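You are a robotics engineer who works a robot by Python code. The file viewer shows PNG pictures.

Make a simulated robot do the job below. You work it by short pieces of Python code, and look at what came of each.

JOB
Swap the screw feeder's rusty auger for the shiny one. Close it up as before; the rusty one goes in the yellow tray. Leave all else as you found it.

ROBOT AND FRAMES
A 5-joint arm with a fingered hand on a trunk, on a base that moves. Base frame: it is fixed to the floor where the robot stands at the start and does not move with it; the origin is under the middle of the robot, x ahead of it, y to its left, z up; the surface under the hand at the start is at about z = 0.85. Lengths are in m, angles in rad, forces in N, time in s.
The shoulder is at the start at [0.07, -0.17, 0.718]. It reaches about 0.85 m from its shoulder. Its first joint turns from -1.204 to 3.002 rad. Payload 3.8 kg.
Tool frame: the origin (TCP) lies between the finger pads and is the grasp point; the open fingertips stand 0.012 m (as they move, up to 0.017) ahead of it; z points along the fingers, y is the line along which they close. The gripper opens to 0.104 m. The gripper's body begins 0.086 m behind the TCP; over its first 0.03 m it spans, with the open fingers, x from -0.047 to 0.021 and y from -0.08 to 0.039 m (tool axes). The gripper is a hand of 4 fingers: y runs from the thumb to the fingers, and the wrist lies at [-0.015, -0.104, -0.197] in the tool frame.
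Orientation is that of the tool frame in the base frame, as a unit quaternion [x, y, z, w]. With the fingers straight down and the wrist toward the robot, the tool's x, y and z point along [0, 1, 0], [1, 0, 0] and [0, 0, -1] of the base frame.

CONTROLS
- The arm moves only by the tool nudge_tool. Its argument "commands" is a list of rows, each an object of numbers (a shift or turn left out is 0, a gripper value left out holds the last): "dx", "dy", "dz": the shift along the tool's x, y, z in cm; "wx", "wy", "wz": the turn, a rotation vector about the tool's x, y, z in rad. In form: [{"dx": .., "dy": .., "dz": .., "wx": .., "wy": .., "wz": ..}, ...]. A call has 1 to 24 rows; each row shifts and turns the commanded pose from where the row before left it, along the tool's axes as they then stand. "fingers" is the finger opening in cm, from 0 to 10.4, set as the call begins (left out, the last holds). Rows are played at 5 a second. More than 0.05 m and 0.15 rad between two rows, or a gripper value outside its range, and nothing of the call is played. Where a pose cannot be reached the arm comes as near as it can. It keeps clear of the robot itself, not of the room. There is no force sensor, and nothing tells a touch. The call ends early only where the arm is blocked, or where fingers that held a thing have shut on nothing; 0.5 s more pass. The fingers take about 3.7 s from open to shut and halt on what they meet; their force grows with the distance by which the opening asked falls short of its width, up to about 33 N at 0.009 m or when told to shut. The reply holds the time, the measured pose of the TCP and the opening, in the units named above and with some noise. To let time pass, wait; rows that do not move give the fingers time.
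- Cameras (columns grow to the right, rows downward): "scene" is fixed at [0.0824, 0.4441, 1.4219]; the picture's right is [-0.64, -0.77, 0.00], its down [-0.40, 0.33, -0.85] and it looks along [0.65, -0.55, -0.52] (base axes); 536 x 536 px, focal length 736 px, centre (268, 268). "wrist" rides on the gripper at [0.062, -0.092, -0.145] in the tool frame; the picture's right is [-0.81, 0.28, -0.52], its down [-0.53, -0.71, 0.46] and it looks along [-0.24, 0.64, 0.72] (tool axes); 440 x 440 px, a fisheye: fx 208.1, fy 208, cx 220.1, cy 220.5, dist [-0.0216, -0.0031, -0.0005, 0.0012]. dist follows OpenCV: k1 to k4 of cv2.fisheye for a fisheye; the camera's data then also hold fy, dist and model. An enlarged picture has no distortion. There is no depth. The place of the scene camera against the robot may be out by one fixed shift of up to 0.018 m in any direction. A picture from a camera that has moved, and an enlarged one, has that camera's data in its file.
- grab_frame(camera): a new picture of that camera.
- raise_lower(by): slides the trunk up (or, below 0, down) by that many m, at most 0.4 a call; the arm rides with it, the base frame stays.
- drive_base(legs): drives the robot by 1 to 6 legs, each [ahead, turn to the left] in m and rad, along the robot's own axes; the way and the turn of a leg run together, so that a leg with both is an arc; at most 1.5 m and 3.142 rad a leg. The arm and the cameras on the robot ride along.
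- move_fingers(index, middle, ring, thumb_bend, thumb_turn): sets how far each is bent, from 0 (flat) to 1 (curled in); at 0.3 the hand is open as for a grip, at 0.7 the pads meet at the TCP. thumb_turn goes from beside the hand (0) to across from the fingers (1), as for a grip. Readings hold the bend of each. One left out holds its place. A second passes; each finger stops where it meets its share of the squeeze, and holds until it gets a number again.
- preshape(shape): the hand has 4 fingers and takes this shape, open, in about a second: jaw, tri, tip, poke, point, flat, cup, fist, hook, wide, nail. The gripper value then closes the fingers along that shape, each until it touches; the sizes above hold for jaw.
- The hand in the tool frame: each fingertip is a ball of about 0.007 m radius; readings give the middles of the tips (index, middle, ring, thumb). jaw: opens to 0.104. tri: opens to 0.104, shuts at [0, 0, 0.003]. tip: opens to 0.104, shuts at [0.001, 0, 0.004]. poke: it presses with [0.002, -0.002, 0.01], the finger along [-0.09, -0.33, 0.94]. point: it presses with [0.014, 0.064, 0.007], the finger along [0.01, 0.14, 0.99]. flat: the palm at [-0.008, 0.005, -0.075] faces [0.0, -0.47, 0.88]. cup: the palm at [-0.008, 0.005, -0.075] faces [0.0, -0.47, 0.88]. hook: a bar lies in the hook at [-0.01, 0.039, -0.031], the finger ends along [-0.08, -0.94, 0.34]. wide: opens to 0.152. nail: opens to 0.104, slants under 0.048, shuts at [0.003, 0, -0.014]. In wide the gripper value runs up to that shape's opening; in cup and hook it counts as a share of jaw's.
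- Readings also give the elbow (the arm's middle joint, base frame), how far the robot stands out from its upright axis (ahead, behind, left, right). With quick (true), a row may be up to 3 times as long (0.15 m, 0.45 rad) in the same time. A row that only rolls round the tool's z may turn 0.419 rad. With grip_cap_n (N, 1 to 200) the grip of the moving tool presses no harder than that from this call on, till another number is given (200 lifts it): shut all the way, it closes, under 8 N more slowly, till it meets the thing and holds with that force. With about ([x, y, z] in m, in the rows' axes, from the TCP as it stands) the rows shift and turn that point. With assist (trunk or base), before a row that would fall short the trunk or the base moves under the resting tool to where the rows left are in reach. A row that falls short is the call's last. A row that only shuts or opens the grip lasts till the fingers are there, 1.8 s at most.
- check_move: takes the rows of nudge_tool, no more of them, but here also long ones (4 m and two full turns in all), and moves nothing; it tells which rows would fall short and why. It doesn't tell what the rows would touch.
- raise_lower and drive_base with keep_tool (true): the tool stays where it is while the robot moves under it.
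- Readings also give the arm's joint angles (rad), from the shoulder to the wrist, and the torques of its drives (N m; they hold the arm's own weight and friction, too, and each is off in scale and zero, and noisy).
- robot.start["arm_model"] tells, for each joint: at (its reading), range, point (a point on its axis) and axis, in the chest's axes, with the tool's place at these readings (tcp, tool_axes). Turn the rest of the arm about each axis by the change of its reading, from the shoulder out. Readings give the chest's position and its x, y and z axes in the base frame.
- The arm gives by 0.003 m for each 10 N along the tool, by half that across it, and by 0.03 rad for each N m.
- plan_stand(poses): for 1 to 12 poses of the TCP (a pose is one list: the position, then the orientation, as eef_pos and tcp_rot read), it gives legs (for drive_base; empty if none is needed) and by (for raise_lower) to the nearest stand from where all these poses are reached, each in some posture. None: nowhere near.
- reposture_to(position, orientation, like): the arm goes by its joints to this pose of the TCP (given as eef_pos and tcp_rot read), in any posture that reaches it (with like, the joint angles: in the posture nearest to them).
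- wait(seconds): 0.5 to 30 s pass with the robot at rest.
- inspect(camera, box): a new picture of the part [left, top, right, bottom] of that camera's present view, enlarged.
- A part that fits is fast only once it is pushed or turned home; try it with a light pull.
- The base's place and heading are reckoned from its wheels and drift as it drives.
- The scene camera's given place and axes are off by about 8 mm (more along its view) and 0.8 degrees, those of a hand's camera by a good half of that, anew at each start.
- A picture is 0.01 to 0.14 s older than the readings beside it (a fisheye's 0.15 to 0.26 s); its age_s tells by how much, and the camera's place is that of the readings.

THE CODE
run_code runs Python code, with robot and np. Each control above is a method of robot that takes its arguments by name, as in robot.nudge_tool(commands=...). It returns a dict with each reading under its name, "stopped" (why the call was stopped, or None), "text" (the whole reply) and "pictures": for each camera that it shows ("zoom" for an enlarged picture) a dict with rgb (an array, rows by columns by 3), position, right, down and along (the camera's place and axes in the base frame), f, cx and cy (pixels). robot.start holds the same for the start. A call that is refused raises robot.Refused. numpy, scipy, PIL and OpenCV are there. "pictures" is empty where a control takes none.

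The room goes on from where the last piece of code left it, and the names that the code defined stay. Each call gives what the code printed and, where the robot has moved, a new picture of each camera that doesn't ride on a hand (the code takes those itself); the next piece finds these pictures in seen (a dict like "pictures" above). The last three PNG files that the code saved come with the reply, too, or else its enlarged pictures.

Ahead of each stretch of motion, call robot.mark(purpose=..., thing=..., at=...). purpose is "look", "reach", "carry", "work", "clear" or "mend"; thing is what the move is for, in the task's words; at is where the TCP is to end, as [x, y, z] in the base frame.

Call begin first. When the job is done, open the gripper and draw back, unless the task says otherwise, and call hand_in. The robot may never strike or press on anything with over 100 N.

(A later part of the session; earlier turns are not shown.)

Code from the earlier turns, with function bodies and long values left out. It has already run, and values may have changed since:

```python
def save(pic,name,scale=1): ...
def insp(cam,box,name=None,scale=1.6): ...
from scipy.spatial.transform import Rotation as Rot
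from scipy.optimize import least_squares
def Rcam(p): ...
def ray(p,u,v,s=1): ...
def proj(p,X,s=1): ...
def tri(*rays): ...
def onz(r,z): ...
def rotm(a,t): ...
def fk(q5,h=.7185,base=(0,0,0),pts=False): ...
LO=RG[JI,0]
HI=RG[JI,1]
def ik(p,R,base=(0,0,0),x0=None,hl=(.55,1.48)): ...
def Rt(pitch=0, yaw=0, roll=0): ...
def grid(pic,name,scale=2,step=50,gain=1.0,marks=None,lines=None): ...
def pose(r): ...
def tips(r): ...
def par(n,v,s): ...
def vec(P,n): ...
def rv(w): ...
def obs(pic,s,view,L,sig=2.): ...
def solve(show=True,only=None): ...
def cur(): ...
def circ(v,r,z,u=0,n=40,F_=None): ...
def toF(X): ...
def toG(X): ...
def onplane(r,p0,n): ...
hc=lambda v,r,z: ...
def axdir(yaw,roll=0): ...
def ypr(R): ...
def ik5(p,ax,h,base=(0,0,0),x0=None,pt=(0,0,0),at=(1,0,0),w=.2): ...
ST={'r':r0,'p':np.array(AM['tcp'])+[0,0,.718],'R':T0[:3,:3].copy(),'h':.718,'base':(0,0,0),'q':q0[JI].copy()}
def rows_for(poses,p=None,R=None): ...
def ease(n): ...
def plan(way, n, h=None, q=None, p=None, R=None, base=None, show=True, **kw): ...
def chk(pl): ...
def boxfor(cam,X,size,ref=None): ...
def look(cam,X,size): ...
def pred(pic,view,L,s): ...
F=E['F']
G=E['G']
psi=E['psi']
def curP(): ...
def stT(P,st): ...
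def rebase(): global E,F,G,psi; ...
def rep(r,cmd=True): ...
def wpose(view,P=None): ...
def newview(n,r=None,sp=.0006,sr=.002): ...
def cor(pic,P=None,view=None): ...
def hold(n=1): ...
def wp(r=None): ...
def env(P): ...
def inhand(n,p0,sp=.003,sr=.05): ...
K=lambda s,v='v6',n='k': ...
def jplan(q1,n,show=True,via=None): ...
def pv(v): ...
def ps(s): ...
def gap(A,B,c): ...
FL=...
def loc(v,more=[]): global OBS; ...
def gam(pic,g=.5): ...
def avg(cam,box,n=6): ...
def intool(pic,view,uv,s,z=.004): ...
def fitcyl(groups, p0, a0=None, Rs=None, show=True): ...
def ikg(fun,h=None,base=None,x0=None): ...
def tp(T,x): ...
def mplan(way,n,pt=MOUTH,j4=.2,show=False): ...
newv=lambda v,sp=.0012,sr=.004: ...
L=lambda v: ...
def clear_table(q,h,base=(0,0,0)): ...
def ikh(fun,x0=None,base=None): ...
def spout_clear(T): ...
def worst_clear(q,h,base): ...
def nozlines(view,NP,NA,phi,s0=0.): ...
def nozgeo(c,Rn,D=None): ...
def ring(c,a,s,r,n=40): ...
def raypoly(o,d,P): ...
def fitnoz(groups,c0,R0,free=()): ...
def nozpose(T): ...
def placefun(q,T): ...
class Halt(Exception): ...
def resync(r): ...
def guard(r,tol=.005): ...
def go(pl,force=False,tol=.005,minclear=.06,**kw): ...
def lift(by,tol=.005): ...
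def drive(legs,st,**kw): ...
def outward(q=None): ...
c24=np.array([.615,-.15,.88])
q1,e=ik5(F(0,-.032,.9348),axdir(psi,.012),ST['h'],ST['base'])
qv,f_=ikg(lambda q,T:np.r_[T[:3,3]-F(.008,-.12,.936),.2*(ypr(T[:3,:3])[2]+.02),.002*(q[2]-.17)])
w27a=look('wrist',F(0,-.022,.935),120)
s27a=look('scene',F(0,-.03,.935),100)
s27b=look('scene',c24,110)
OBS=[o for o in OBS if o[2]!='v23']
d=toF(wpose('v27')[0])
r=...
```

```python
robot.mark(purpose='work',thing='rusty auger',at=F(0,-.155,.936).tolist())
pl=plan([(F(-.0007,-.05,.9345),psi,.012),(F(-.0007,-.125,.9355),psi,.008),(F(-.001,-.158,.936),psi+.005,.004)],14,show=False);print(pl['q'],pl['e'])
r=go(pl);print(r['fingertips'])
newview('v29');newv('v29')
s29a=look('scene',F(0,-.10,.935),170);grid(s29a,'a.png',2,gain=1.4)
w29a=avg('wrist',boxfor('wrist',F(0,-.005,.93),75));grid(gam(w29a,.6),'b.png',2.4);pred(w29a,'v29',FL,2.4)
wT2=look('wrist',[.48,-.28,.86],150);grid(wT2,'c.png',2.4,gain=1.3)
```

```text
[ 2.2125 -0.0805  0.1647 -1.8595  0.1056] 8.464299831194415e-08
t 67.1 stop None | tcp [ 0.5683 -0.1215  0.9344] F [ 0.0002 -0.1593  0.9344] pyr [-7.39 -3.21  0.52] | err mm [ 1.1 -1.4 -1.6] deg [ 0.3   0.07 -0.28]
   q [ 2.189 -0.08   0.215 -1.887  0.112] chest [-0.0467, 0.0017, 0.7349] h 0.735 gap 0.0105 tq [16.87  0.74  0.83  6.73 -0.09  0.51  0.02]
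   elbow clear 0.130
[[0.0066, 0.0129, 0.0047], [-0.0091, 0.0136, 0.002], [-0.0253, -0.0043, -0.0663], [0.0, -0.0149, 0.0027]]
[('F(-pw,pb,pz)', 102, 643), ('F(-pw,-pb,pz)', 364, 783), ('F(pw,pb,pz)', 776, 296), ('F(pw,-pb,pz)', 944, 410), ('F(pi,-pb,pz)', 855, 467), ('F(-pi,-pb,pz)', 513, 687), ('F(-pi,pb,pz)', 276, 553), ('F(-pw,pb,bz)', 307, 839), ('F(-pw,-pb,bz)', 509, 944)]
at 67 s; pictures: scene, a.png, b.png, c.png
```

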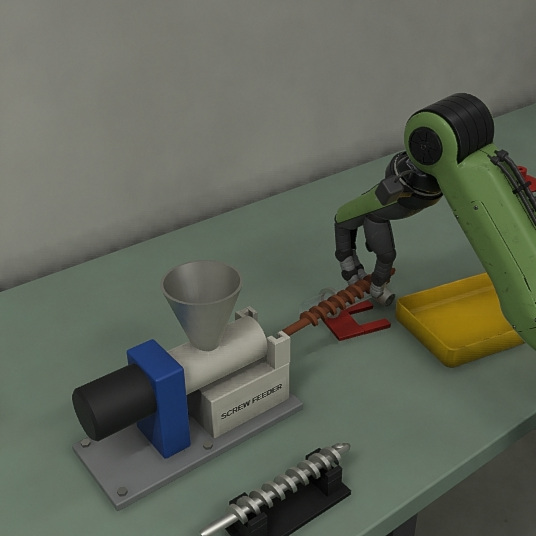

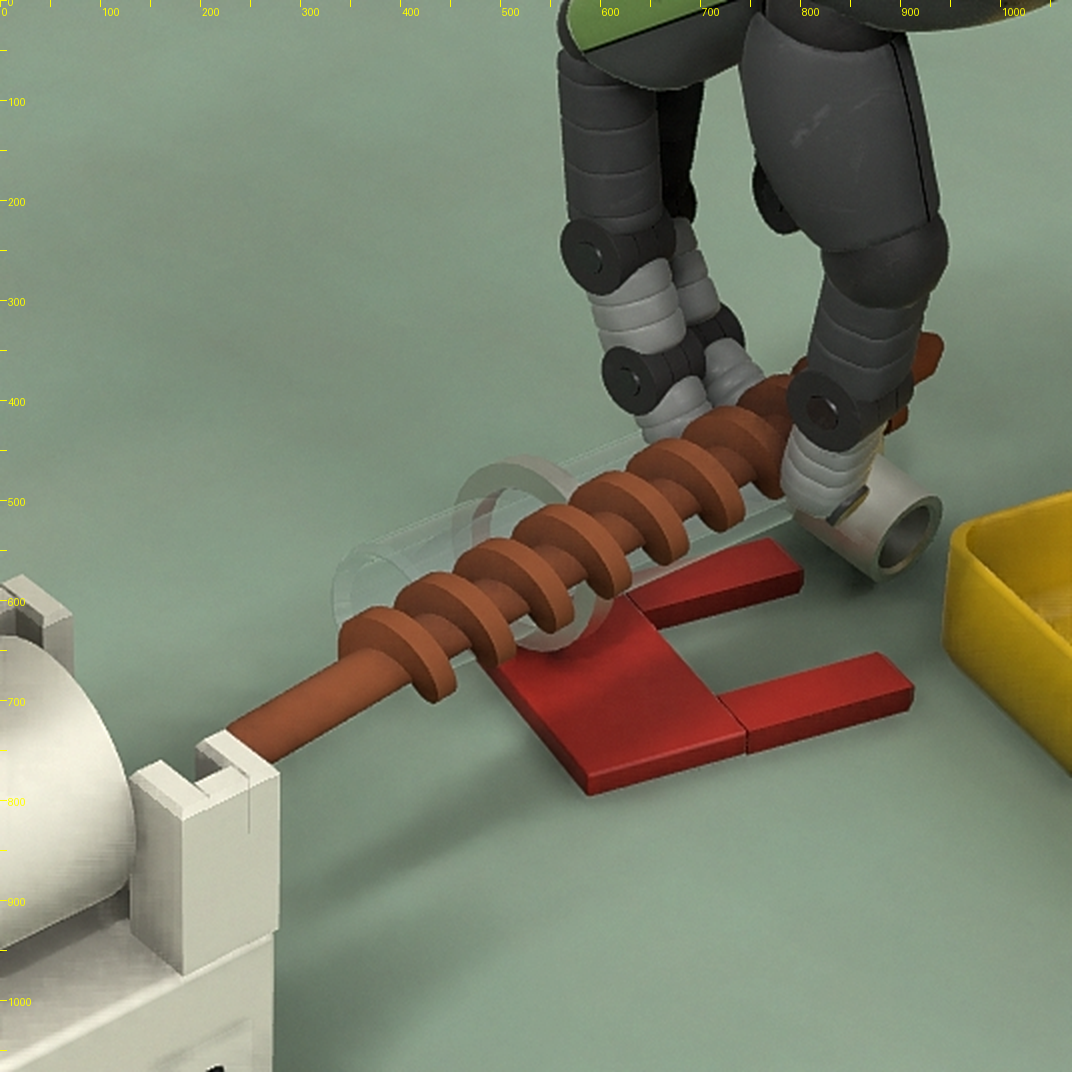

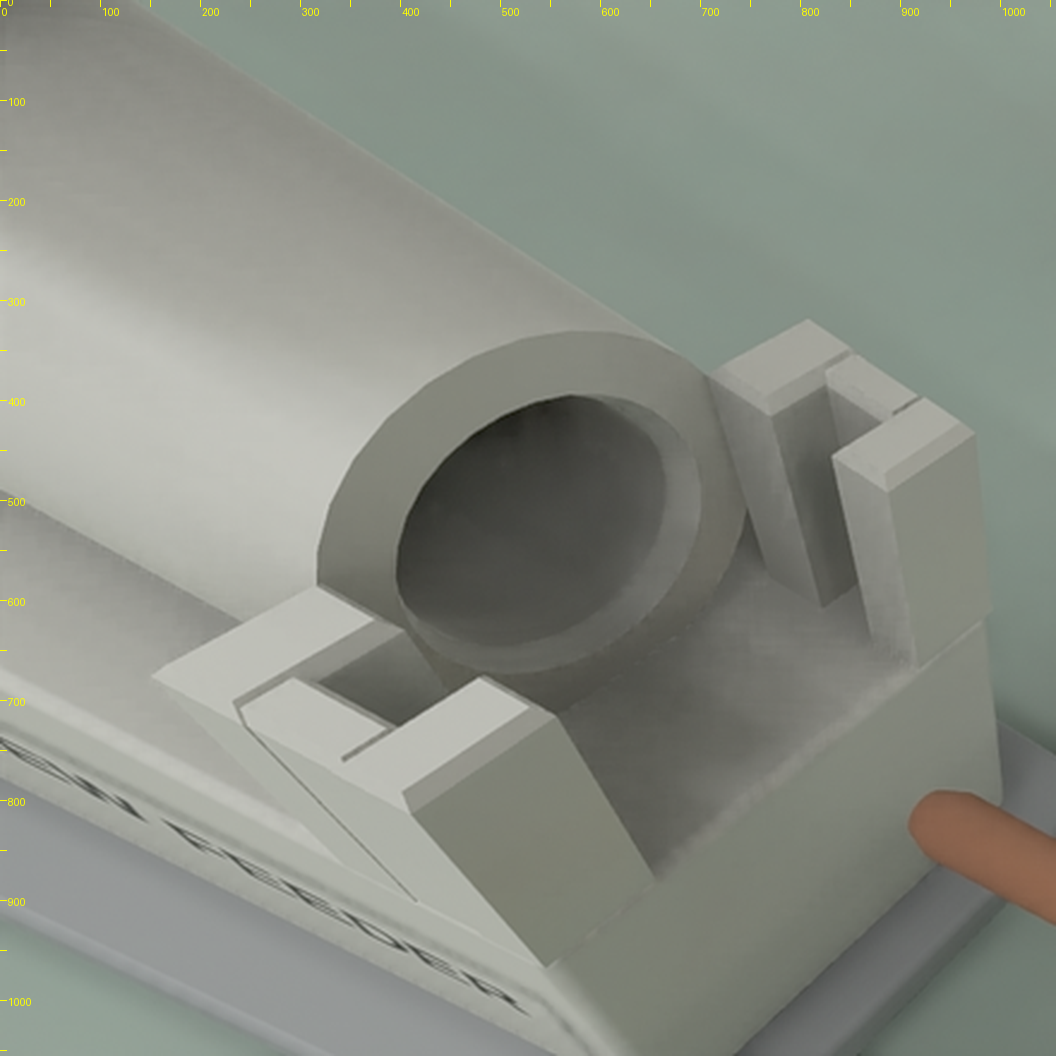

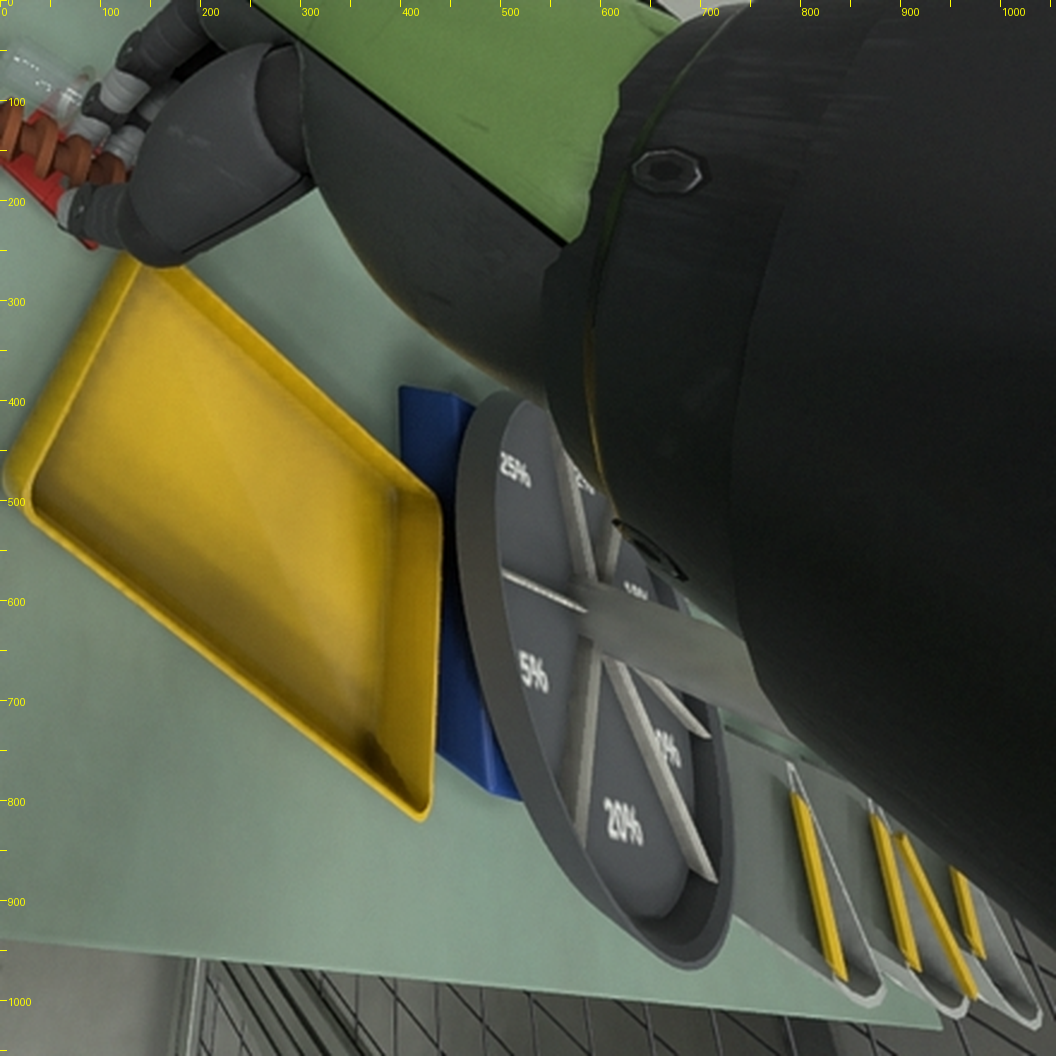

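```python
import inspect as _ins, types
names=[k for k,v in list(globals().items()) if isinstance(v,types.FunctionType)]
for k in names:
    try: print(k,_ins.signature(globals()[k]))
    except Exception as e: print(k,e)
print({k:(v if k!='r' else '...') for k,v in ST.items()})
print(ST['r']['text'])
s=robot.grab_frame(camera='scene')['pictures']['scene']
w=robot.grab_frame(camera='wrist')['pictures']['wrist']
grid(s,'a.png',2); grid(w,'b.png',2.4)
```

```text
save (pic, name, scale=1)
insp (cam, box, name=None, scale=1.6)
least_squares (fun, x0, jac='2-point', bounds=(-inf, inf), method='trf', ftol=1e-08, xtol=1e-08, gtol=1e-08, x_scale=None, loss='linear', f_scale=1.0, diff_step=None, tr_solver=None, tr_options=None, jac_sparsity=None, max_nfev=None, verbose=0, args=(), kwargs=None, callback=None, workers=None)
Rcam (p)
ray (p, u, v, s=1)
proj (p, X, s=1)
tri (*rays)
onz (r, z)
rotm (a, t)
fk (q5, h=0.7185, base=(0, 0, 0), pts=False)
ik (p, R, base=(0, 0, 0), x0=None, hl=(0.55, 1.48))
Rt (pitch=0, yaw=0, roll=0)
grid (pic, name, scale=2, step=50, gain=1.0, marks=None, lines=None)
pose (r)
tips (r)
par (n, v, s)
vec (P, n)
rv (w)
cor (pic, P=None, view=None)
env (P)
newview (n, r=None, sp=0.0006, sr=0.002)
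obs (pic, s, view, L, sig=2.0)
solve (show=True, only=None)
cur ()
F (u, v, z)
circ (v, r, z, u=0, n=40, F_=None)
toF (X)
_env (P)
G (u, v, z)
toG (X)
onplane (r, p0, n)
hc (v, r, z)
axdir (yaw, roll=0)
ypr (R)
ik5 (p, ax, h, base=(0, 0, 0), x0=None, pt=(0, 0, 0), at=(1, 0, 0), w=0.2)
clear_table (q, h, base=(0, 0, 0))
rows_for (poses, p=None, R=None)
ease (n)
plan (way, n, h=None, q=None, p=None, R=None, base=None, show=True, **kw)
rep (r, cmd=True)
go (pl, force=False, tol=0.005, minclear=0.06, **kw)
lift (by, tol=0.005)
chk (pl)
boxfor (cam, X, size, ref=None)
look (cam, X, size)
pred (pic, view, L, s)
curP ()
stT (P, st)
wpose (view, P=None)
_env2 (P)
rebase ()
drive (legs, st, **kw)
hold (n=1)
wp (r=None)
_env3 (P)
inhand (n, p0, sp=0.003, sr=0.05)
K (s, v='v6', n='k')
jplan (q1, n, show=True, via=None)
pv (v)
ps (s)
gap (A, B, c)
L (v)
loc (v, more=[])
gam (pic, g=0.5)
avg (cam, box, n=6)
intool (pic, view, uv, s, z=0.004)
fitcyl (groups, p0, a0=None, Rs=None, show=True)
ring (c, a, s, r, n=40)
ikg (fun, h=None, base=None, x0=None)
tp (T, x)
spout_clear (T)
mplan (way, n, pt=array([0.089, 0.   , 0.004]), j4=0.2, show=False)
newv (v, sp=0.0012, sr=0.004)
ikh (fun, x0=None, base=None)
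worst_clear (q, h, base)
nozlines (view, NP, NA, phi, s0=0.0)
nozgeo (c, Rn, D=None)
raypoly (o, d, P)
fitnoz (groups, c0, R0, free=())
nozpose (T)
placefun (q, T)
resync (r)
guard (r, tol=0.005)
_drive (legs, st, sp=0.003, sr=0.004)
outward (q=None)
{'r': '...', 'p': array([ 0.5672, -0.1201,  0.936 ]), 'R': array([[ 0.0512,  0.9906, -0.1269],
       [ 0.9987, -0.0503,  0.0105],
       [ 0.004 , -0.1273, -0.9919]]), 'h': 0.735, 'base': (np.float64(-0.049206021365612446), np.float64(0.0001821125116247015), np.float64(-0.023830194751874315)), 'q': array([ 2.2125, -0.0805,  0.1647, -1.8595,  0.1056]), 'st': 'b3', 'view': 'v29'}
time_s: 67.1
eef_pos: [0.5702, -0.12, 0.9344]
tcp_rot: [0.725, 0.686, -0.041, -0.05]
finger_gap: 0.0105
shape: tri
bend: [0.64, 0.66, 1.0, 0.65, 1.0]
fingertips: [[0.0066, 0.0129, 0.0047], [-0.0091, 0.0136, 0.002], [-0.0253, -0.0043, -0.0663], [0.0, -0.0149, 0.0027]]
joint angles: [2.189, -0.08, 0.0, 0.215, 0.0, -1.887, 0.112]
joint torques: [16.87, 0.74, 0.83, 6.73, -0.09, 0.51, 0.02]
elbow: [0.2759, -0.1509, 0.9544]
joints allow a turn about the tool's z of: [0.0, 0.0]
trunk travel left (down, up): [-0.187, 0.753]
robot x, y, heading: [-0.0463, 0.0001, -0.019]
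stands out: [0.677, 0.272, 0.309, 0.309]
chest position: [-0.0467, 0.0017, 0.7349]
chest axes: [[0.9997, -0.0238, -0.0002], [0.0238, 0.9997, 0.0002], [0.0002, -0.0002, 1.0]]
at 67 s; pictures: a.png, b.png
```

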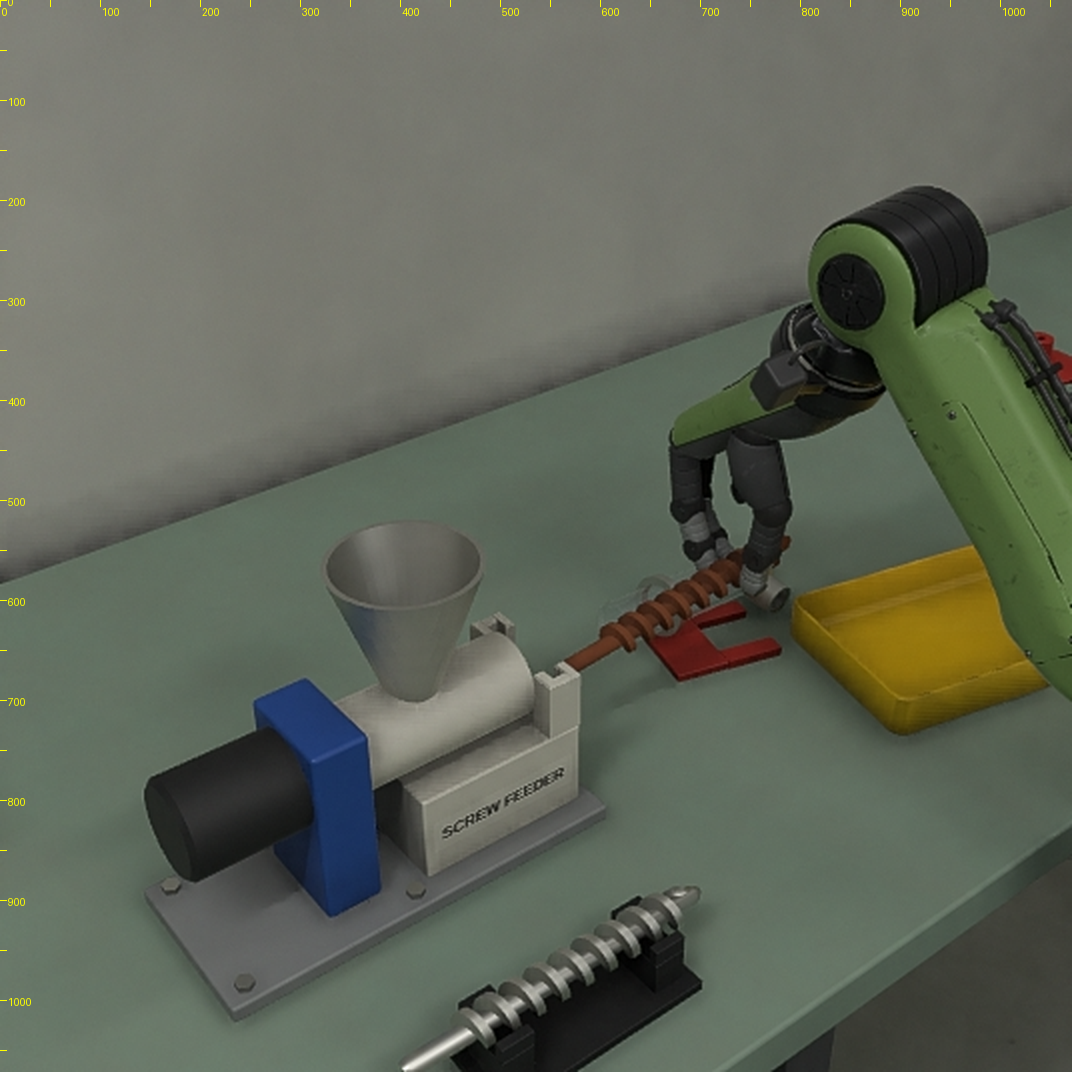

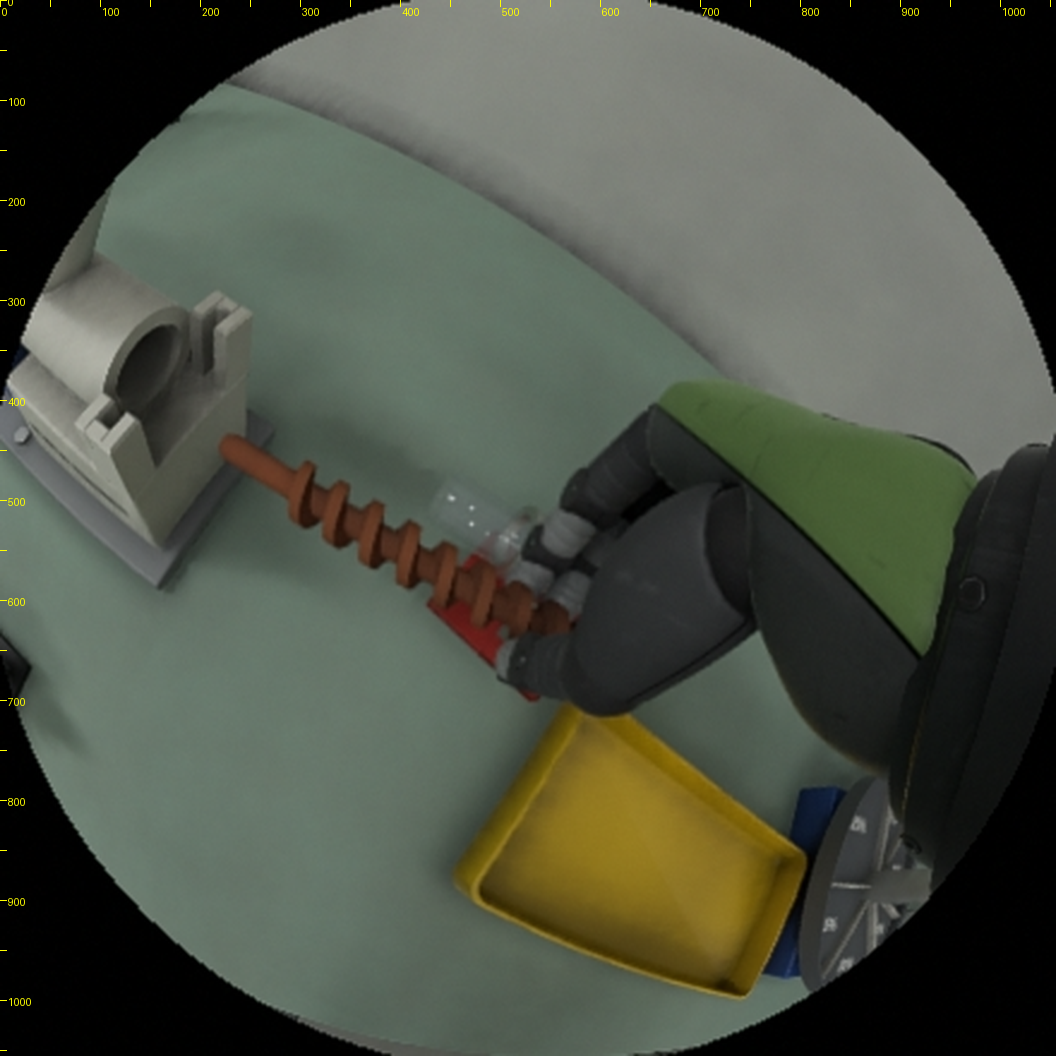

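```python
print([o[2] for o in OBS][-10:])
obs(w29a,2.4,'v29',[('F(-pw,pb,pz)',150,677),('F(-pw,-pb,pz)',411,815),('F(pw,pb,pz)',808,319),('F(pw,-pb,pz)',975,433),('F(pi,-pb,pz)',888,493),('F(-pi,-pb,pz)',556,715),('F(-pw,-pb,bz)',548,967)],3)
loc('v29')
cw=cor(wT2,view='v29')
TC=[onz(ray(cw,u,v,2.4),.878) for u,v in [(28,515),(440,503),(428,820),(150,245)]]
print(np.array(TC))
cs=cor(s)
print([onz(ray(cs,u,v,2),.878) for u,v in [(793,600),(900,705),(975,547),(1030,660)]])
cw=cor(w,view='v29')
print([onz(ray(cw,u,v,2.4),.878) for u,v in [(472,893),(806,858),(746,996),(590,712),(628,715)]])
sA=look('scene',F(0,-.11,.93),130);wA=look('wrist',F(0,-.10,.93),190)
grid(sA,'a.png',2);grid(wA,'b.png',2.4)
```

```text
['v27', 'v27', 'v27', 'v27', 'v27', 'v27', 'v27', 'v27', 'v27', 'v27']
b3x=-0.0019±0.0001; b3y=-0.0013±0.0011; b3t=-0.0003±0.0019
  res v27 TIP("v27",1) [11.6908 -1.9962]
  res v27 TIP("v27",3) [22.1665  6.2714]
rms 1.0303432031164788
true tcp F [ 0.0004 -0.1551  0.9343] [-7.463  -3.2974  0.5201] cmd F [-0.001 -0.158  0.936] [-7.3113 -2.9388  0.2292]
[[ 0.4593 -0.1586  0.878 ]
 [ 0.5105 -0.4136  0.878 ]
 [ 0.398  -0.3837  0.878 ]
 [ 0.5718 -0.1843  0.878 ]]
[array([ 0.5749, -0.1862,  0.878 ]), array([ 0.4625, -0.1508,  0.878 ]), array([ 0.5354, -0.3271,  0.878 ]), array([ 0.4377, -0.2449,  0.878 ])]
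[array([ 0.4629, -0.1548,  0.878 ]), array([ 0.5105, -0.4109,  0.878 ]), array([ 0.3991, -0.3828,  0.878 ]), array([ 0.5631, -0.184 ,  0.878 ]), array([ 0.5694, -0.207 ,  0.878 ])]
at 67 s; pictures: a.png, b.png
```

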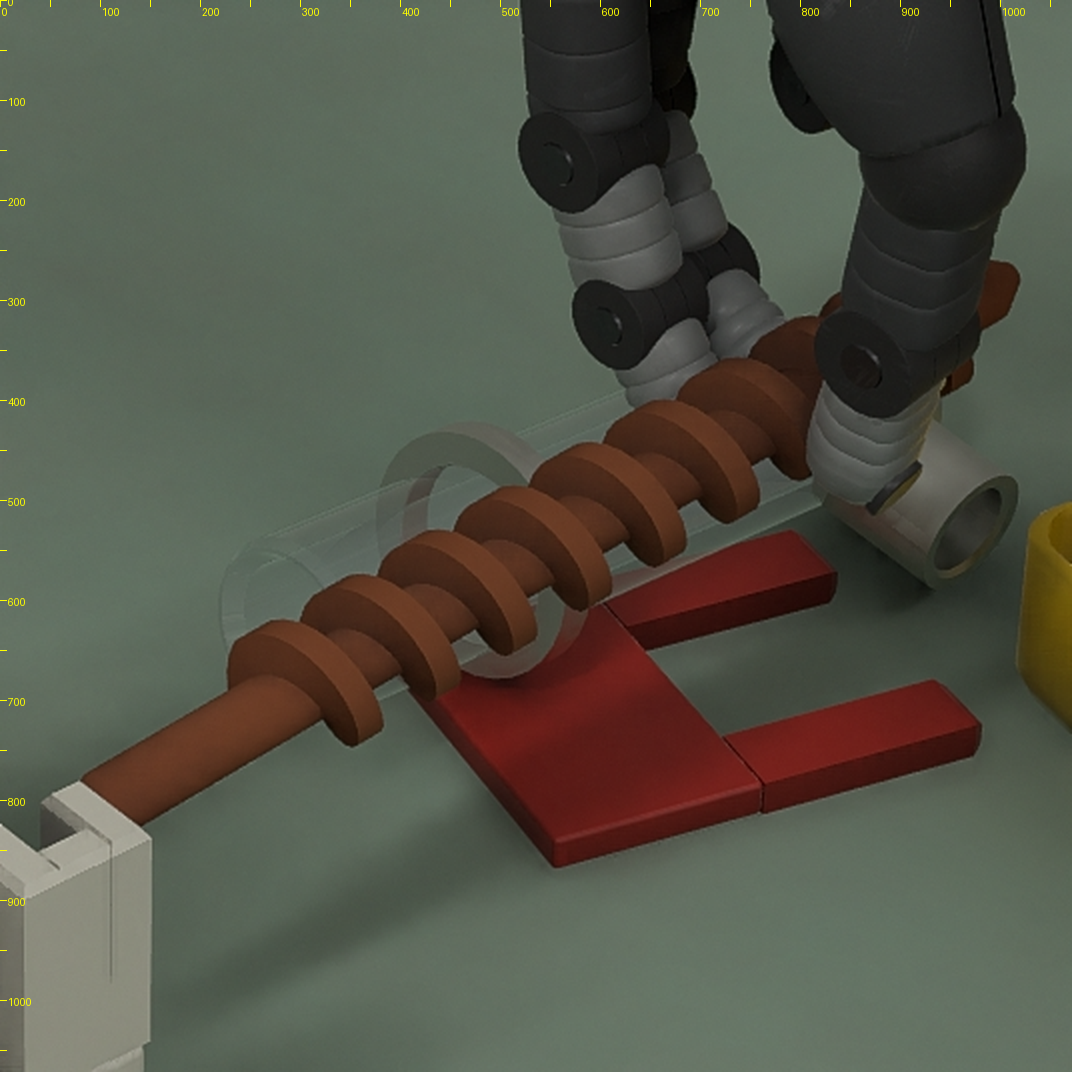

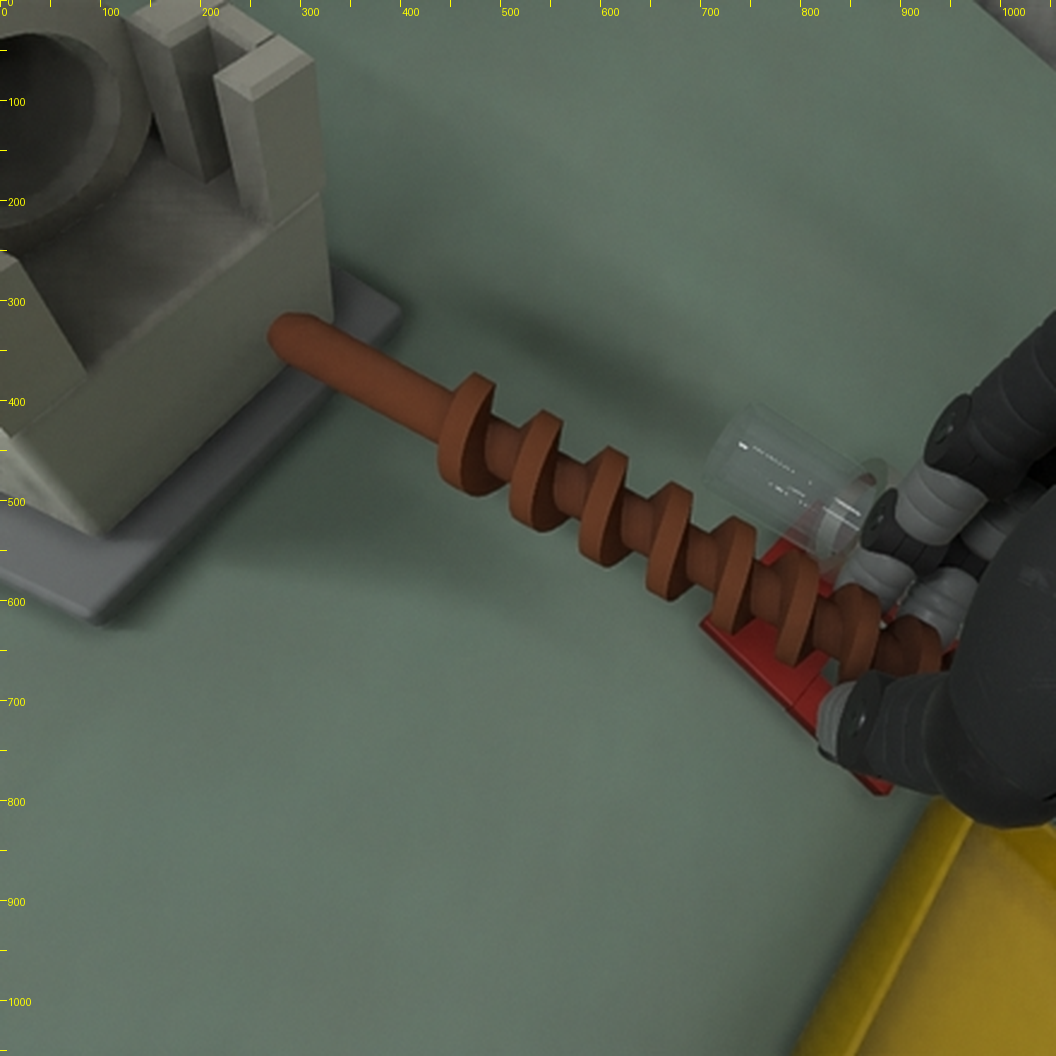

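```python
c,a=fitcyl([(sA,'v29',2,'s',[(100,765),(200,703),(150,818),(300,728)]),(sA,'v29',2,'f',[(255,625),(335,580),(410,535),(490,490),(565,447),(640,405),(715,365)]),
 (wA,'v29',2.4,'s',[(330,323),(440,384),(300,368),(420,430)])],F(0,-.155,.931),Rs=dict(s=.005,f=.011))
p,R=wpose('v29');print(R.T@(c-p),R.T@a)
for pic,sc,uv in((wA,2.4,(272,326)),(sA,2,(1015,272))):
    o,d=ray(cor(pic,view='v29'),*uv,sc);t=np.linalg.lstsq(np.c_[a,-d],o-c,rcond=None)[0];X=c+a*t[0];print(toF(X),R.T@(X-p))
TCn=np.array([[.461,-.154],[.573,-.185],[.5105,-.412],[.3985,-.383]]);print(TCn.mean(0));d=(TCn[0]+TCn[1]-TCn[2]-TCn[3])/2;print(np.arctan2(-d[0],d[1]),np.linalg.norm(d))
```

```text
centre F [-0.013  -0.155   0.9461] yaw,roll deg [-1.54 -3.91] R [0.0048 0.0104] res mm [-0.3  0.2  0.1 -0.2 -0.1 -0.2  0.1  0.1  0.1  0.  -0.3  8.   7.6 -0.5 -0.5 -0.1 -0.3]
[ 0.0001 -0.0148 -0.0099] [ 0.9965 -0.0203  0.0805]
[-0.0165 -0.0365  0.938 ] [ 0.1185 -0.0173 -0.0004]
[-0.012  -0.1904  0.9485] [-0.0353 -0.0141 -0.0128]
[ 0.4858 -0.2835]
-0.2675505088181496 0.23641118839851893
at 67 s; pictures: none, as the robot has not moved
```

```python
c,a=fitcyl([(sA,'v29',2,'s',[(100,765),(200,703),(150,818),(300,728)]),(sA,'v29',2,'f',[(255,625),(335,580),(410,535),(490,490),(565,447),(640,405),(715,365)]),
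 (wA,'v29',2.4,'s',[(330,323),(440,384),(300,368),(420,430)])],F(0,-.155,.931),a0=axdir(psi+.02,-.08),Rs=dict(s=.005,f=.011))
p,R=wpose('v29');print(R.T@(c-p),R.T@a)
AE=[]
for pic,sc,uv in((wA,2.4,(272,326)),(sA,2,(1015,272))):
    o,d=ray(cor(pic,view='v29'),*uv,sc);t=np.linalg.lstsq(np.c_[a,-d],o-c,rcond=None)[0];X=c+a*t[0];print(toF(X),R.T@(X-p));AE.append(R.T@(X-p))
for v,L_ in (('shank',[(wA,2.4,(272,326))]),):
    pass
for bx in (-.1,-.13,-.15,-.17):
  for by in (0,.04):
    for bt in (-.25,-.15,-.024):
        b=(bx,by,bt)
        q,h,f=ikh(lambda q,T:np.r_[T[:3,3]-[.475,-.325,.872],.2*(T[:3,0]-axdir(-.2675,.04)),.002*(q[2]-.3)],base=b)
        print(b,q,round(h,3),np.abs(f[:6]).max().round(4),np.degrees(ypr(fk(q,h,b)[:3,:3])).round(1),'clr %.3f'%worst_clear(q,h,b))
```

```text
centre F [ 0.0029 -0.1551  0.9294] yaw,roll deg [-2.45 -4.86] R [0.0048 0.0108] res mm [-0.2  0.3  0.1 -0.2 -0.1 -0.1  0.1  0.1  0.1  0.  -0.3  0.1 -0.2  0.1 -0.1 -0.1 -0.1]
[-0.0001  0.0031  0.0046] [ 0.9955 -0.0025  0.0949]
[ 0.0012 -0.026   0.9184] [0.1289 0.0028 0.0168]
[ 0.0036 -0.2082  0.9339] [-0.0531  0.0033 -0.0005]
(-0.1, 0, -0.25) [ 2.4151  0.0301  0.0449 -1.487   0.013 ] 0.55 0.0019 [ 18.7 -15.9   1.9] clr 0.124
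(-0.1, 0, -0.15) [ 1.8328  0.152   0.1351 -1.9971 -0.0294] 0.893 0.0 [-38.8 -15.3   2.3] clr 0.154
(-0.1, 0, -0.024) [ 1.8502  0.2667  1.3192 -1.9971 -0.0353] 0.589 0.0001 [ 29.7 -15.3   2.3] clr 0.065
(-0.1, 0.04, -0.25) [ 2.0715  0.0993  0.0449 -1.786  -0.0681] 0.782 0.0029 [-18.1 -15.6   1.5] clr 0.142
(-0.1, 0.04, -0.15) [ 2.0078  0.1999  0.593  -1.9971 -0.0776] 0.68 0.0001 [ -2.6 -15.3   2.3] clr 0.101
(-0.1, 0.04, -0.024) [ 1.9668  0.3232  1.0174 -1.9971 -0.0999] 0.601 0.0001 [ 18.8 -15.3   2.3] clr 0.071
(-0.13, 0, -0.25) [ 2.3798  0.018   0.0449 -1.3662  0.026 ] 0.55 0.0015 [ 23.6 -15.8   2. ] clr 0.129
(-0.13, 0, -0.15) [ 1.8949  0.1344  0.3    -1.9455 -0.0103] 0.817 0.0 [-22.8 -15.3   2.3] clr 0.152
(-0.13, 0, -0.024) [ 1.7069  0.2855  0.2455 -1.9971 -0.0395] 0.939 0.0 [-39.8 -15.3   2.3] clr 0.172
(-0.13, 0.04, -0.25) [ 2.2212  0.0796  0.0449 -1.5477 -0.0399] 0.674 0.0036 [  4.1 -16.2   1.2] clr 0.141
(-0.13, 0.04, -0.15) [ 1.8883  0.1971  0.3    -1.8925 -0.073 ] 0.822 0.0 [-20.2 -15.3   2.3] clr 0.157
(-0.13, 0.04, -0.024) [ 1.6956  0.3483  0.3    -1.9676 -0.1023] 0.935 0.0 [-35.6 -15.3   2.3] clr 0.175
(-0.15, 0, -0.25) [ 2.3547  0.0105  0.0449 -1.2816  0.0337] 0.55 0.0009 [ 27.  -15.6   2.2] clr 0.131
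(-0.15, 0, -0.15) [ 1.9012  0.1253  0.3    -1.8568 -0.0012] 0.811 0.0 [-17.4 -15.3   2.3] clr 0.159
(-0.15, 0, -0.024) [ 1.7269  0.2752  0.3    -1.9487 -0.0286] 0.917 0.0 [-32.8 -15.3   2.3] clr 0.174
(-0.15, 0.04, -0.25) [ 2.3414  0.0646  0.0449 -1.2313 -0.0166] 0.55 0.0043 [ 29.1 -16.6   1.7] clr 0.131
(-0.15, 0.04, -0.15) [ 1.9412  0.1852  0.3    -1.7897 -0.0614] 0.785 0.0 [-11.3 -15.3   2.3] clr 0.158
(-0.15, 0.04, -0.024) [ 1.7284  0.3377  0.3    -1.8913 -0.091 ] 0.919 0.0 [-29.4 -15.3   2.3] clr 0.178
(-0.17, 0, -0.25) [ 2.2007  0.0033  0.3249 -1.3469  0.0409] 0.55 0.0002 [ 30.5 -15.4   2.3] clr 0.133
(-0.17, 0, -0.15) [ 1.8951  0.1168  0.3    -1.7698  0.0073] 0.81 0.0 [-12.8 -15.3   2.3] clr 0.166
(-0.17, 0, -0.024) [ 1.7365  0.2661  0.3    -1.8645 -0.0194] 0.912 0.0 [-27.4 -15.3   2.3] clr 0.180
(-0.17, 0.04, -0.25) [ 2.314   0.056   0.0449 -1.1414 -0.0067] 0.55 0.0041 [ 32.7 -16.6   1.8] clr 0.130
(-0.17, 0.04, -0.15) [ 1.9787  0.1737  0.3    -1.6806 -0.0509] 0.753 0.0 [ -2.9 -15.3   2.3] clr 0.159
(-0.17, 0.04, -0.024) [ 1.7555  0.3271  0.3    -1.8116 -0.0806] 0.902 0.0 [-23.4 -15.3   2.3] clr 0.181
at 67 s; pictures: none, as the robot has not moved
```

```python
def ikb(fun,x0):
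    lo=np.r_[LO+.01,.55,-1,-1,-3.2];hi=np.r_[HI-.01,1.48,1,1,3.2];lo[1]=-.30
    s=least_squares(lambda x:fun(x[:5],fk(x[:5],x[5],x[6:]),x[5],x[6:]),np.clip(x0,lo+1e-4,hi-1e-4),bounds=(lo,hi),xtol=1e-10,ftol=1e-10,max_nfev=200);return s.x[:5],s.x[5],s.x[6:],s.fun
PG=G(0,-.022,.8858+.002)
print(LO,HI)
for pit in (-10,0,10,20,30):
  for bt in (-.056,0,.05,.1,.15):
    q,h,b,f=ikb(lambda q,T,h,b:np.r_[T[:3,3]-PG,.2*Rot.from_matrix(T[:3,:3]@Rt(np.radians(pit),psi,0).T).as_rotvec(),b[2]-bt,.05*(q[1]+.28),.002*(q[2]-.3)],np.r_[2.2,-.28,.3,-1.8,.3,.7,-.15,.05,bt])
    print(pit,b,q,round(h,3),np.abs(f[:6]).max().round(4),'clr %.3f'%worst_clear(q,h,b))
```

```text
[-1.1519 -0.4014  0.0349 -2.0071 -3.002 ] [2.9671 2.5656 2.5133 2.0071 3.002 ]
-10 [-0.195   0.1235 -0.056 ] [ 2.0419 -0.28    0.3    -1.8706  0.2802] 0.754 0.0 clr 0.196
-10 [-0.1636  0.0921 -0.    ] [ 2.1298 -0.28    0.3    -1.9628  0.329 ] 0.712 0.0 clr 0.179
-10 [-0.1412  0.0661  0.05  ] [ 2.2075 -0.28    0.2518 -1.9971  0.3707] 0.688 0.0 clr 0.167
-10 [-0.1231  0.0416  0.1   ] [ 2.285  -0.2802  0.1687 -1.9971  0.4108] 0.671 0.0 clr 0.157
-10 [-0.1029  0.0195  0.15  ] [ 2.3627 -0.2804  0.0846 -1.9971  0.4493] 0.656 0.0 clr 0.147
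0 [-0.1633  0.1218 -0.056 ] [ 2.2166 -0.28    0.3    -1.8708  0.2802] 0.659 0.0 clr 0.184
0 [-0.1115  0.0941 -0.    ] [ 2.3333 -0.28    0.3    -1.993   0.323 ] 0.613 0.0 clr 0.162
0 [-0.0852  0.0721  0.05  ] [ 2.4373 -0.2801  0.1941 -1.9971  0.358 ] 0.593 0.0 clr 0.150
0 [-0.0569  0.0535  0.1   ] [ 2.5425 -0.2804  0.0821 -1.9971  0.3899] 0.576 0.0 clr 0.137
0 [-0.0438  0.0213  0.1497] [ 2.5722 -0.3     0.0449 -1.9971  0.4449] 0.576 0.0021 clr 0.129
10 [-0.1156  0.1191 -0.056 ] [ 2.3912 -0.28    0.3    -1.871   0.2802] 0.571 0.0 clr 0.172
10 [-0.0847  0.0941 -0.    ] [ 2.5327 -0.2805  0.1337 -1.8526  0.316 ] 0.55 0.0 clr 0.161
10 [-0.0706  0.0615  0.0496] [ 2.5925 -0.3     0.0449 -1.8351  0.3658] 0.55 0.0018 clr 0.153
10 [-0.0607  0.0379  0.0988] [ 2.6022 -0.3     0.0449 -1.8615  0.3989] 0.55 0.0058 clr 0.147
10 [-0.0493  0.0153  0.1481] [ 2.6123 -0.3     0.0449 -1.8893  0.4325] 0.55 0.0095 clr 0.139
20 [-0.1419  0.1048 -0.0565] [ 2.5104 -0.299   0.0449 -1.5649  0.2983] 0.55 0.0025 clr 0.184
20 [-0.1327  0.0736 -0.0017] [ 2.5225 -0.3     0.0449 -1.5962  0.3295] 0.55 0.0086 clr 0.179
20 [-0.1228  0.0471  0.0472] [ 2.5336 -0.3     0.0449 -1.6254  0.3572] 0.55 0.0138 clr 0.174
20 [-0.3824  0.2651  0.0992] [ 0.9892  0.1059  0.3033 -0.3032  0.0851] 1.304 0.004 clr 0.213
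20 [-0.3902  0.2562  0.1491] [ 0.9851  0.1452  0.305  -0.3051  0.113 ] 1.304 0.0044 clr 0.213
30 [-0.2374  0.2299 -0.0572] [ 2.3775 -0.0972  0.0449 -1.2559  0.0905] 0.55 0.0061 clr 0.194
30 [-0.4271  0.2857 -0.0007] [ 1.1685  0.0315  0.3005 -0.3003  0.0217] 1.17 0.0036 clr 0.200
30 [-0.4355  0.2781  0.0492] [ 1.1672  0.0747  0.302  -0.3018  0.0414] 1.17 0.0041 clr 0.200
30 [-0.4436  0.27    0.0991] [ 1.165   0.1179  0.3024 -0.3024  0.0611] 1.17 0.0046 clr 0.200
30 [-0.4515  0.2615  0.149 ] [ 1.1617  0.161   0.3039 -0.3039  0.0812] 1.171 0.0051 clr 0.200
at 67 s; pictures: none, as the robot has not moved
```

```python
def arc(b,legs,n=0):
    x,y,t=b;out=[]
    for L_,th in legs:
        for k in range(20):
            x+=L_/20*np.cos(t+th/40)*np.sinc(th/40/np.pi);y+=L_/20*np.sin(t+th/40)*np.sinc(th/40/np.pi);t+=th/20;out.append((x,y,t))
    return out if n else np.array(out[-1])
AC=(AE[0]+AE[1])/2;AA=(AE[0]-AE[1]);AA/=np.linalg.norm(AA);TCEN=np.r_[TCn.mean(0),0]
for L_,th in ((-.11,-.12),(-.12,-.14),(-.13,-.14),(-.13,-.1),(-.14,-.16),(-.12,-.18),(-.15,-.12)):
    b=arc(ST['base'],[[L_,th]])
    for z in (.905,.92):
        q,f=ikg(lambda q,T:np.r_[tp(T,AC)-TCEN-[0,0,z],(T[:3,:3]@AA)[2],.02*(T[:3,:3]@AA-axdir(-.2675))],base=b,x0=np.array([2.1,.15,.35,-1.8,0]))
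        T=fk(q,ST['h'],b);print(L_,th,b,z,q,np.abs(f[:4]).max().round(4),np.degrees(ypr(T[:3,:3])).round(1),'clr %.3f'%worst_clear(q,ST['h']-(z-.866),b))
```

```text
-0.11 -0.12 [-0.1588  0.0095 -0.1439] 0.905 [ 2.1921  0.1377  0.0449 -1.5919  0.0254] 0.0 [ -0.4 -15.8   5.4] clr 0.145
-0.11 -0.12 [-0.1588  0.0095 -0.1439] 0.92 [ 2.2133  0.1365  0.0449 -1.5724  0.0215] 0.0 [  2.  -15.5   5.4] clr 0.144
-0.12 -0.14 [-0.1686  0.0115 -0.1639] 0.905 [ 2.1808  0.1142  0.0449 -1.5395  0.0473] 0.0 [  2.  -16.9   5.4] clr 0.149
-0.12 -0.14 [-0.1686  0.0115 -0.1639] 0.92 [ 2.2014  0.1132  0.0449 -1.52    0.043 ] 0.0 [  4.3 -16.5   5.4] clr 0.148
-0.13 -0.14 [-0.1785  0.0124 -0.1639] 0.905 [ 2.1725  0.1113  0.0449 -1.4964  0.0489] 0.0 [  4.  -16.8   5.4] clr 0.152
-0.13 -0.14 [-0.1785  0.0124 -0.1639] 0.92 [ 2.1925  0.1103  0.0449 -1.477   0.0447] 0.0 [  6.3 -16.4   5.4] clr 0.150
-0.13 -0.1 [-0.1788  0.0098 -0.1239] 0.905 [ 2.1524  0.151   0.1045 -1.5565  0.0194] 0.0 [  2.8 -15.2   5.4] clr 0.151
-0.13 -0.1 [-0.1788  0.0098 -0.1239] 0.92 [ 2.1613  0.1493  0.1299 -1.5528  0.018 ] 0.0 [  4.9 -15.    5.4] clr 0.150
-0.14 -0.16 [-0.1883  0.0148 -0.1839] 0.905 [ 2.1602  0.0883  0.0449 -1.441   0.0663] 0.0 [  6.5 -17.5   5.4] clr 0.155
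-0.14 -0.16 [-0.1883  0.0148 -0.1839] 0.92 [ 2.1795  0.0875  0.0449 -1.4215  0.0619] 0.0 [  8.7 -17.1   5.4] clr 0.153
-0.12 -0.18 [-0.1683  0.0139 -0.2039] 0.905 [ 2.1746  0.0735  0.0449 -1.5179  0.0831] 0.0 [  2.9 -18.8   5.4] clr 0.151
-0.12 -0.18 [-0.1683  0.0139 -0.2039] 0.92 [ 2.1947  0.0727  0.0449 -1.4982  0.078 ] 0.0 [  5.2 -18.4   5.4] clr 0.150
-0.15 -0.12 [-0.1986  0.0128 -0.1439] 0.905 [ 2.1582  0.1258  0.0449 -1.4202  0.0357] 0.0 [  7.5 -15.7   5.4] clr 0.155
-0.15 -0.12 [-0.1986  0.0128 -0.1439] 0.92 [ 2.1774  0.1247  0.0449 -1.4009  0.0318] 0.0 [  9.7 -15.4   5.4] clr 0.153
at 67 s; pictures: none, as the robot has not moved
```

```python
for pit in (-25,-20,-15,-10,-5):
  for j4 in (.1,.2,.3):
    q,h,b,f=ikb(lambda q,T,h,b:np.r_[T[:3,3]-PG,.2*Rot.from_matrix(T[:3,:3]@Rt(np.radians(pit),psi,0).T).as_rotvec(),.05*(q[3]+1.95),.05*(q[1]+.285),.05*(q[2]-j4)],np.r_[2.2,-.28,.3,-1.8,.3,.7,-.15,.05,.05])
    print(pit,b,q,round(h,3),np.abs(f[:6]).max().round(4),'clr %.3f'%worst_clear(q,h,b))
print()
for b in ((-.04,.045,psi),(-.02,.045,psi),(0,.045,psi),(-.06,.045,psi)):
  for v in (-.15,-.09,-.03):
    q,h,f=ikh(lambda q,T:np.r_[T[:3,3]-F(0,v,.938),.2*(T[:3,0]-axdir(psi)),.002*(q[2]-.3)],base=b)
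    print(b,v,q,round(h,3),np.abs(f[:6]).max().round(4),np.degrees(ypr(fk(q,h,b)[:3,:3])).round(1),'clr %.3f'%worst_clear(q,h,b))
```

```text
-25 [-0.1372 -0.1056  0.3264] [ 2.034  -0.285   0.1    -1.95    0.6495] 0.817 0.0 clr 0.167
-25 [-0.1708 -0.0282  0.1879] [ 1.9463 -0.285   0.2    -1.95    0.5196] 0.838 0.0 clr 0.185
-25 [-0.1924  0.0541  0.0516] [ 1.8551 -0.285   0.3    -1.95    0.3896] 0.862 0.0 clr 0.200
-20 [-0.1468 -0.0334  0.2125] [ 2.1259 -0.285   0.1    -1.95    0.532 ] 0.769 0.0 clr 0.167
-20 [-0.171   0.0186  0.1165] [ 2.0354 -0.285   0.2    -1.95    0.446 ] 0.79 0.0 clr 0.182
-20 [-0.1888  0.0749  0.0204] [ 1.9427 -0.285   0.3    -1.95    0.3574] 0.814 0.0 clr 0.194
-15 [-0.1403  0.0058  0.1525] [ 2.2157 -0.285   0.1    -1.95    0.4684] 0.722 0.0 clr 0.164
-15 [-0.1625  0.044   0.0783] [ 2.1237 -0.285   0.2    -1.95    0.4055] 0.743 0.0 clr 0.177
-15 [-0.1803  0.0861  0.0036] [ 2.0302 -0.285   0.3    -1.95    0.3396] 0.766 0.0 clr 0.188
-10 [-0.1263  0.0304  0.1156] [ 2.3045 -0.285   0.1    -1.95    0.4279] 0.678 0.0 clr 0.159
-10 [-0.1486  0.0598  0.0547] [ 2.2117 -0.285   0.2    -1.95    0.3796] 0.697 0.0 clr 0.171
-10 [-0.1676  0.0928 -0.0069] [ 2.1176 -0.285   0.3    -1.95    0.3281] 0.719 0.0 clr 0.182
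-5 [-0.1072  0.0472  0.0908] [ 2.3929 -0.285   0.1    -1.95    0.3994] 0.635 0.0 clr 0.154
-5 [-0.1303  0.0705  0.0387] [ 2.2994 -0.285   0.2    -1.95    0.3613] 0.653 0.0 clr 0.166
-5 [-0.1507  0.0971 -0.014 ] [ 2.2049 -0.285   0.3    -1.95    0.32  ] 0.673 0.0 clr 0.176

(-0.04, 0.045, np.float64(-0.0561981141931844)) -0.15 [ 2.2206 -0.0512  0.3    -1.8683  0.0512] 0.693 0.0 [ 0.4 -3.2  0. ] clr 0.105
(-0.04, 0.045, np.float64(-0.0561981141931844)) -0.09 [ 2.1989 -0.1486  0.3    -1.87    0.1487] 0.708 0.0 [-1.  -3.2  0. ] clr 0.110
(-0.04, 0.045, np.float64(-0.0561981141931844)) -0.03 [ 2.1521 -0.2475  0.3    -1.8703  0.2475] 0.741 0.0 [-3.7 -3.2  0. ] clr 0.119
(-0.02, 0.045, np.float64(-0.0561981141931844)) -0.15 [ 2.296  -0.0494  0.3    -1.8683  0.0494] 0.652 0.0 [ 4.7 -3.2  0. ] clr 0.090
(-0.02, 0.045, np.float64(-0.0561981141931844)) -0.09 [ 2.2789 -0.1468  0.3    -1.87    0.1468] 0.665 0.0 [ 3.6 -3.2  0. ] clr 0.093
(-0.02, 0.045, np.float64(-0.0561981141931844)) -0.03 [ 2.2431 -0.2456  0.3    -1.8703  0.2457] 0.692 0.0 [ 1.5 -3.2  0. ] clr 0.100
(0, 0.045, np.float64(-0.0561981141931844)) -0.15 [ 2.362  -0.0475  0.3    -1.8683  0.0476] 0.618 0.0 [ 8.5 -3.2  0. ] clr 0.078
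(0, 0.045, np.float64(-0.0561981141931844)) -0.09 [ 2.348  -0.1449  0.3    -1.87    0.145 ] 0.629 0.0 [ 7.6 -3.2 -0. ] clr 0.080
(0, 0.045, np.float64(-0.0561981141931844)) -0.03 [ 2.319  -0.2438  0.3    -1.8703  0.2438] 0.652 0.0 [ 5.9 -3.2  0. ] clr 0.085
(-0.06, 0.045, np.float64(-0.0561981141931844)) -0.15 [ 2.1297 -0.053   0.3    -1.8682  0.053 ] 0.743 0.0 [-4.8 -3.2  0. ] clr 0.125
(-0.06, 0.045, np.float64(-0.0561981141931844)) -0.09 [ 2.0993 -0.1505  0.3    -1.8699  0.1505] 0.764 0.0 [-6.7 -3.2  0. ] clr 0.131
(-0.06, 0.045, np.float64(-0.0561981141931844)) -0.03 [ 2.0278 -0.2494  0.3    -1.8703  0.2494] 0.81 0.0 [-10.8  -3.2   0. ] clr 0.147
at 67 s; pictures: none, as the robot has not moved
```

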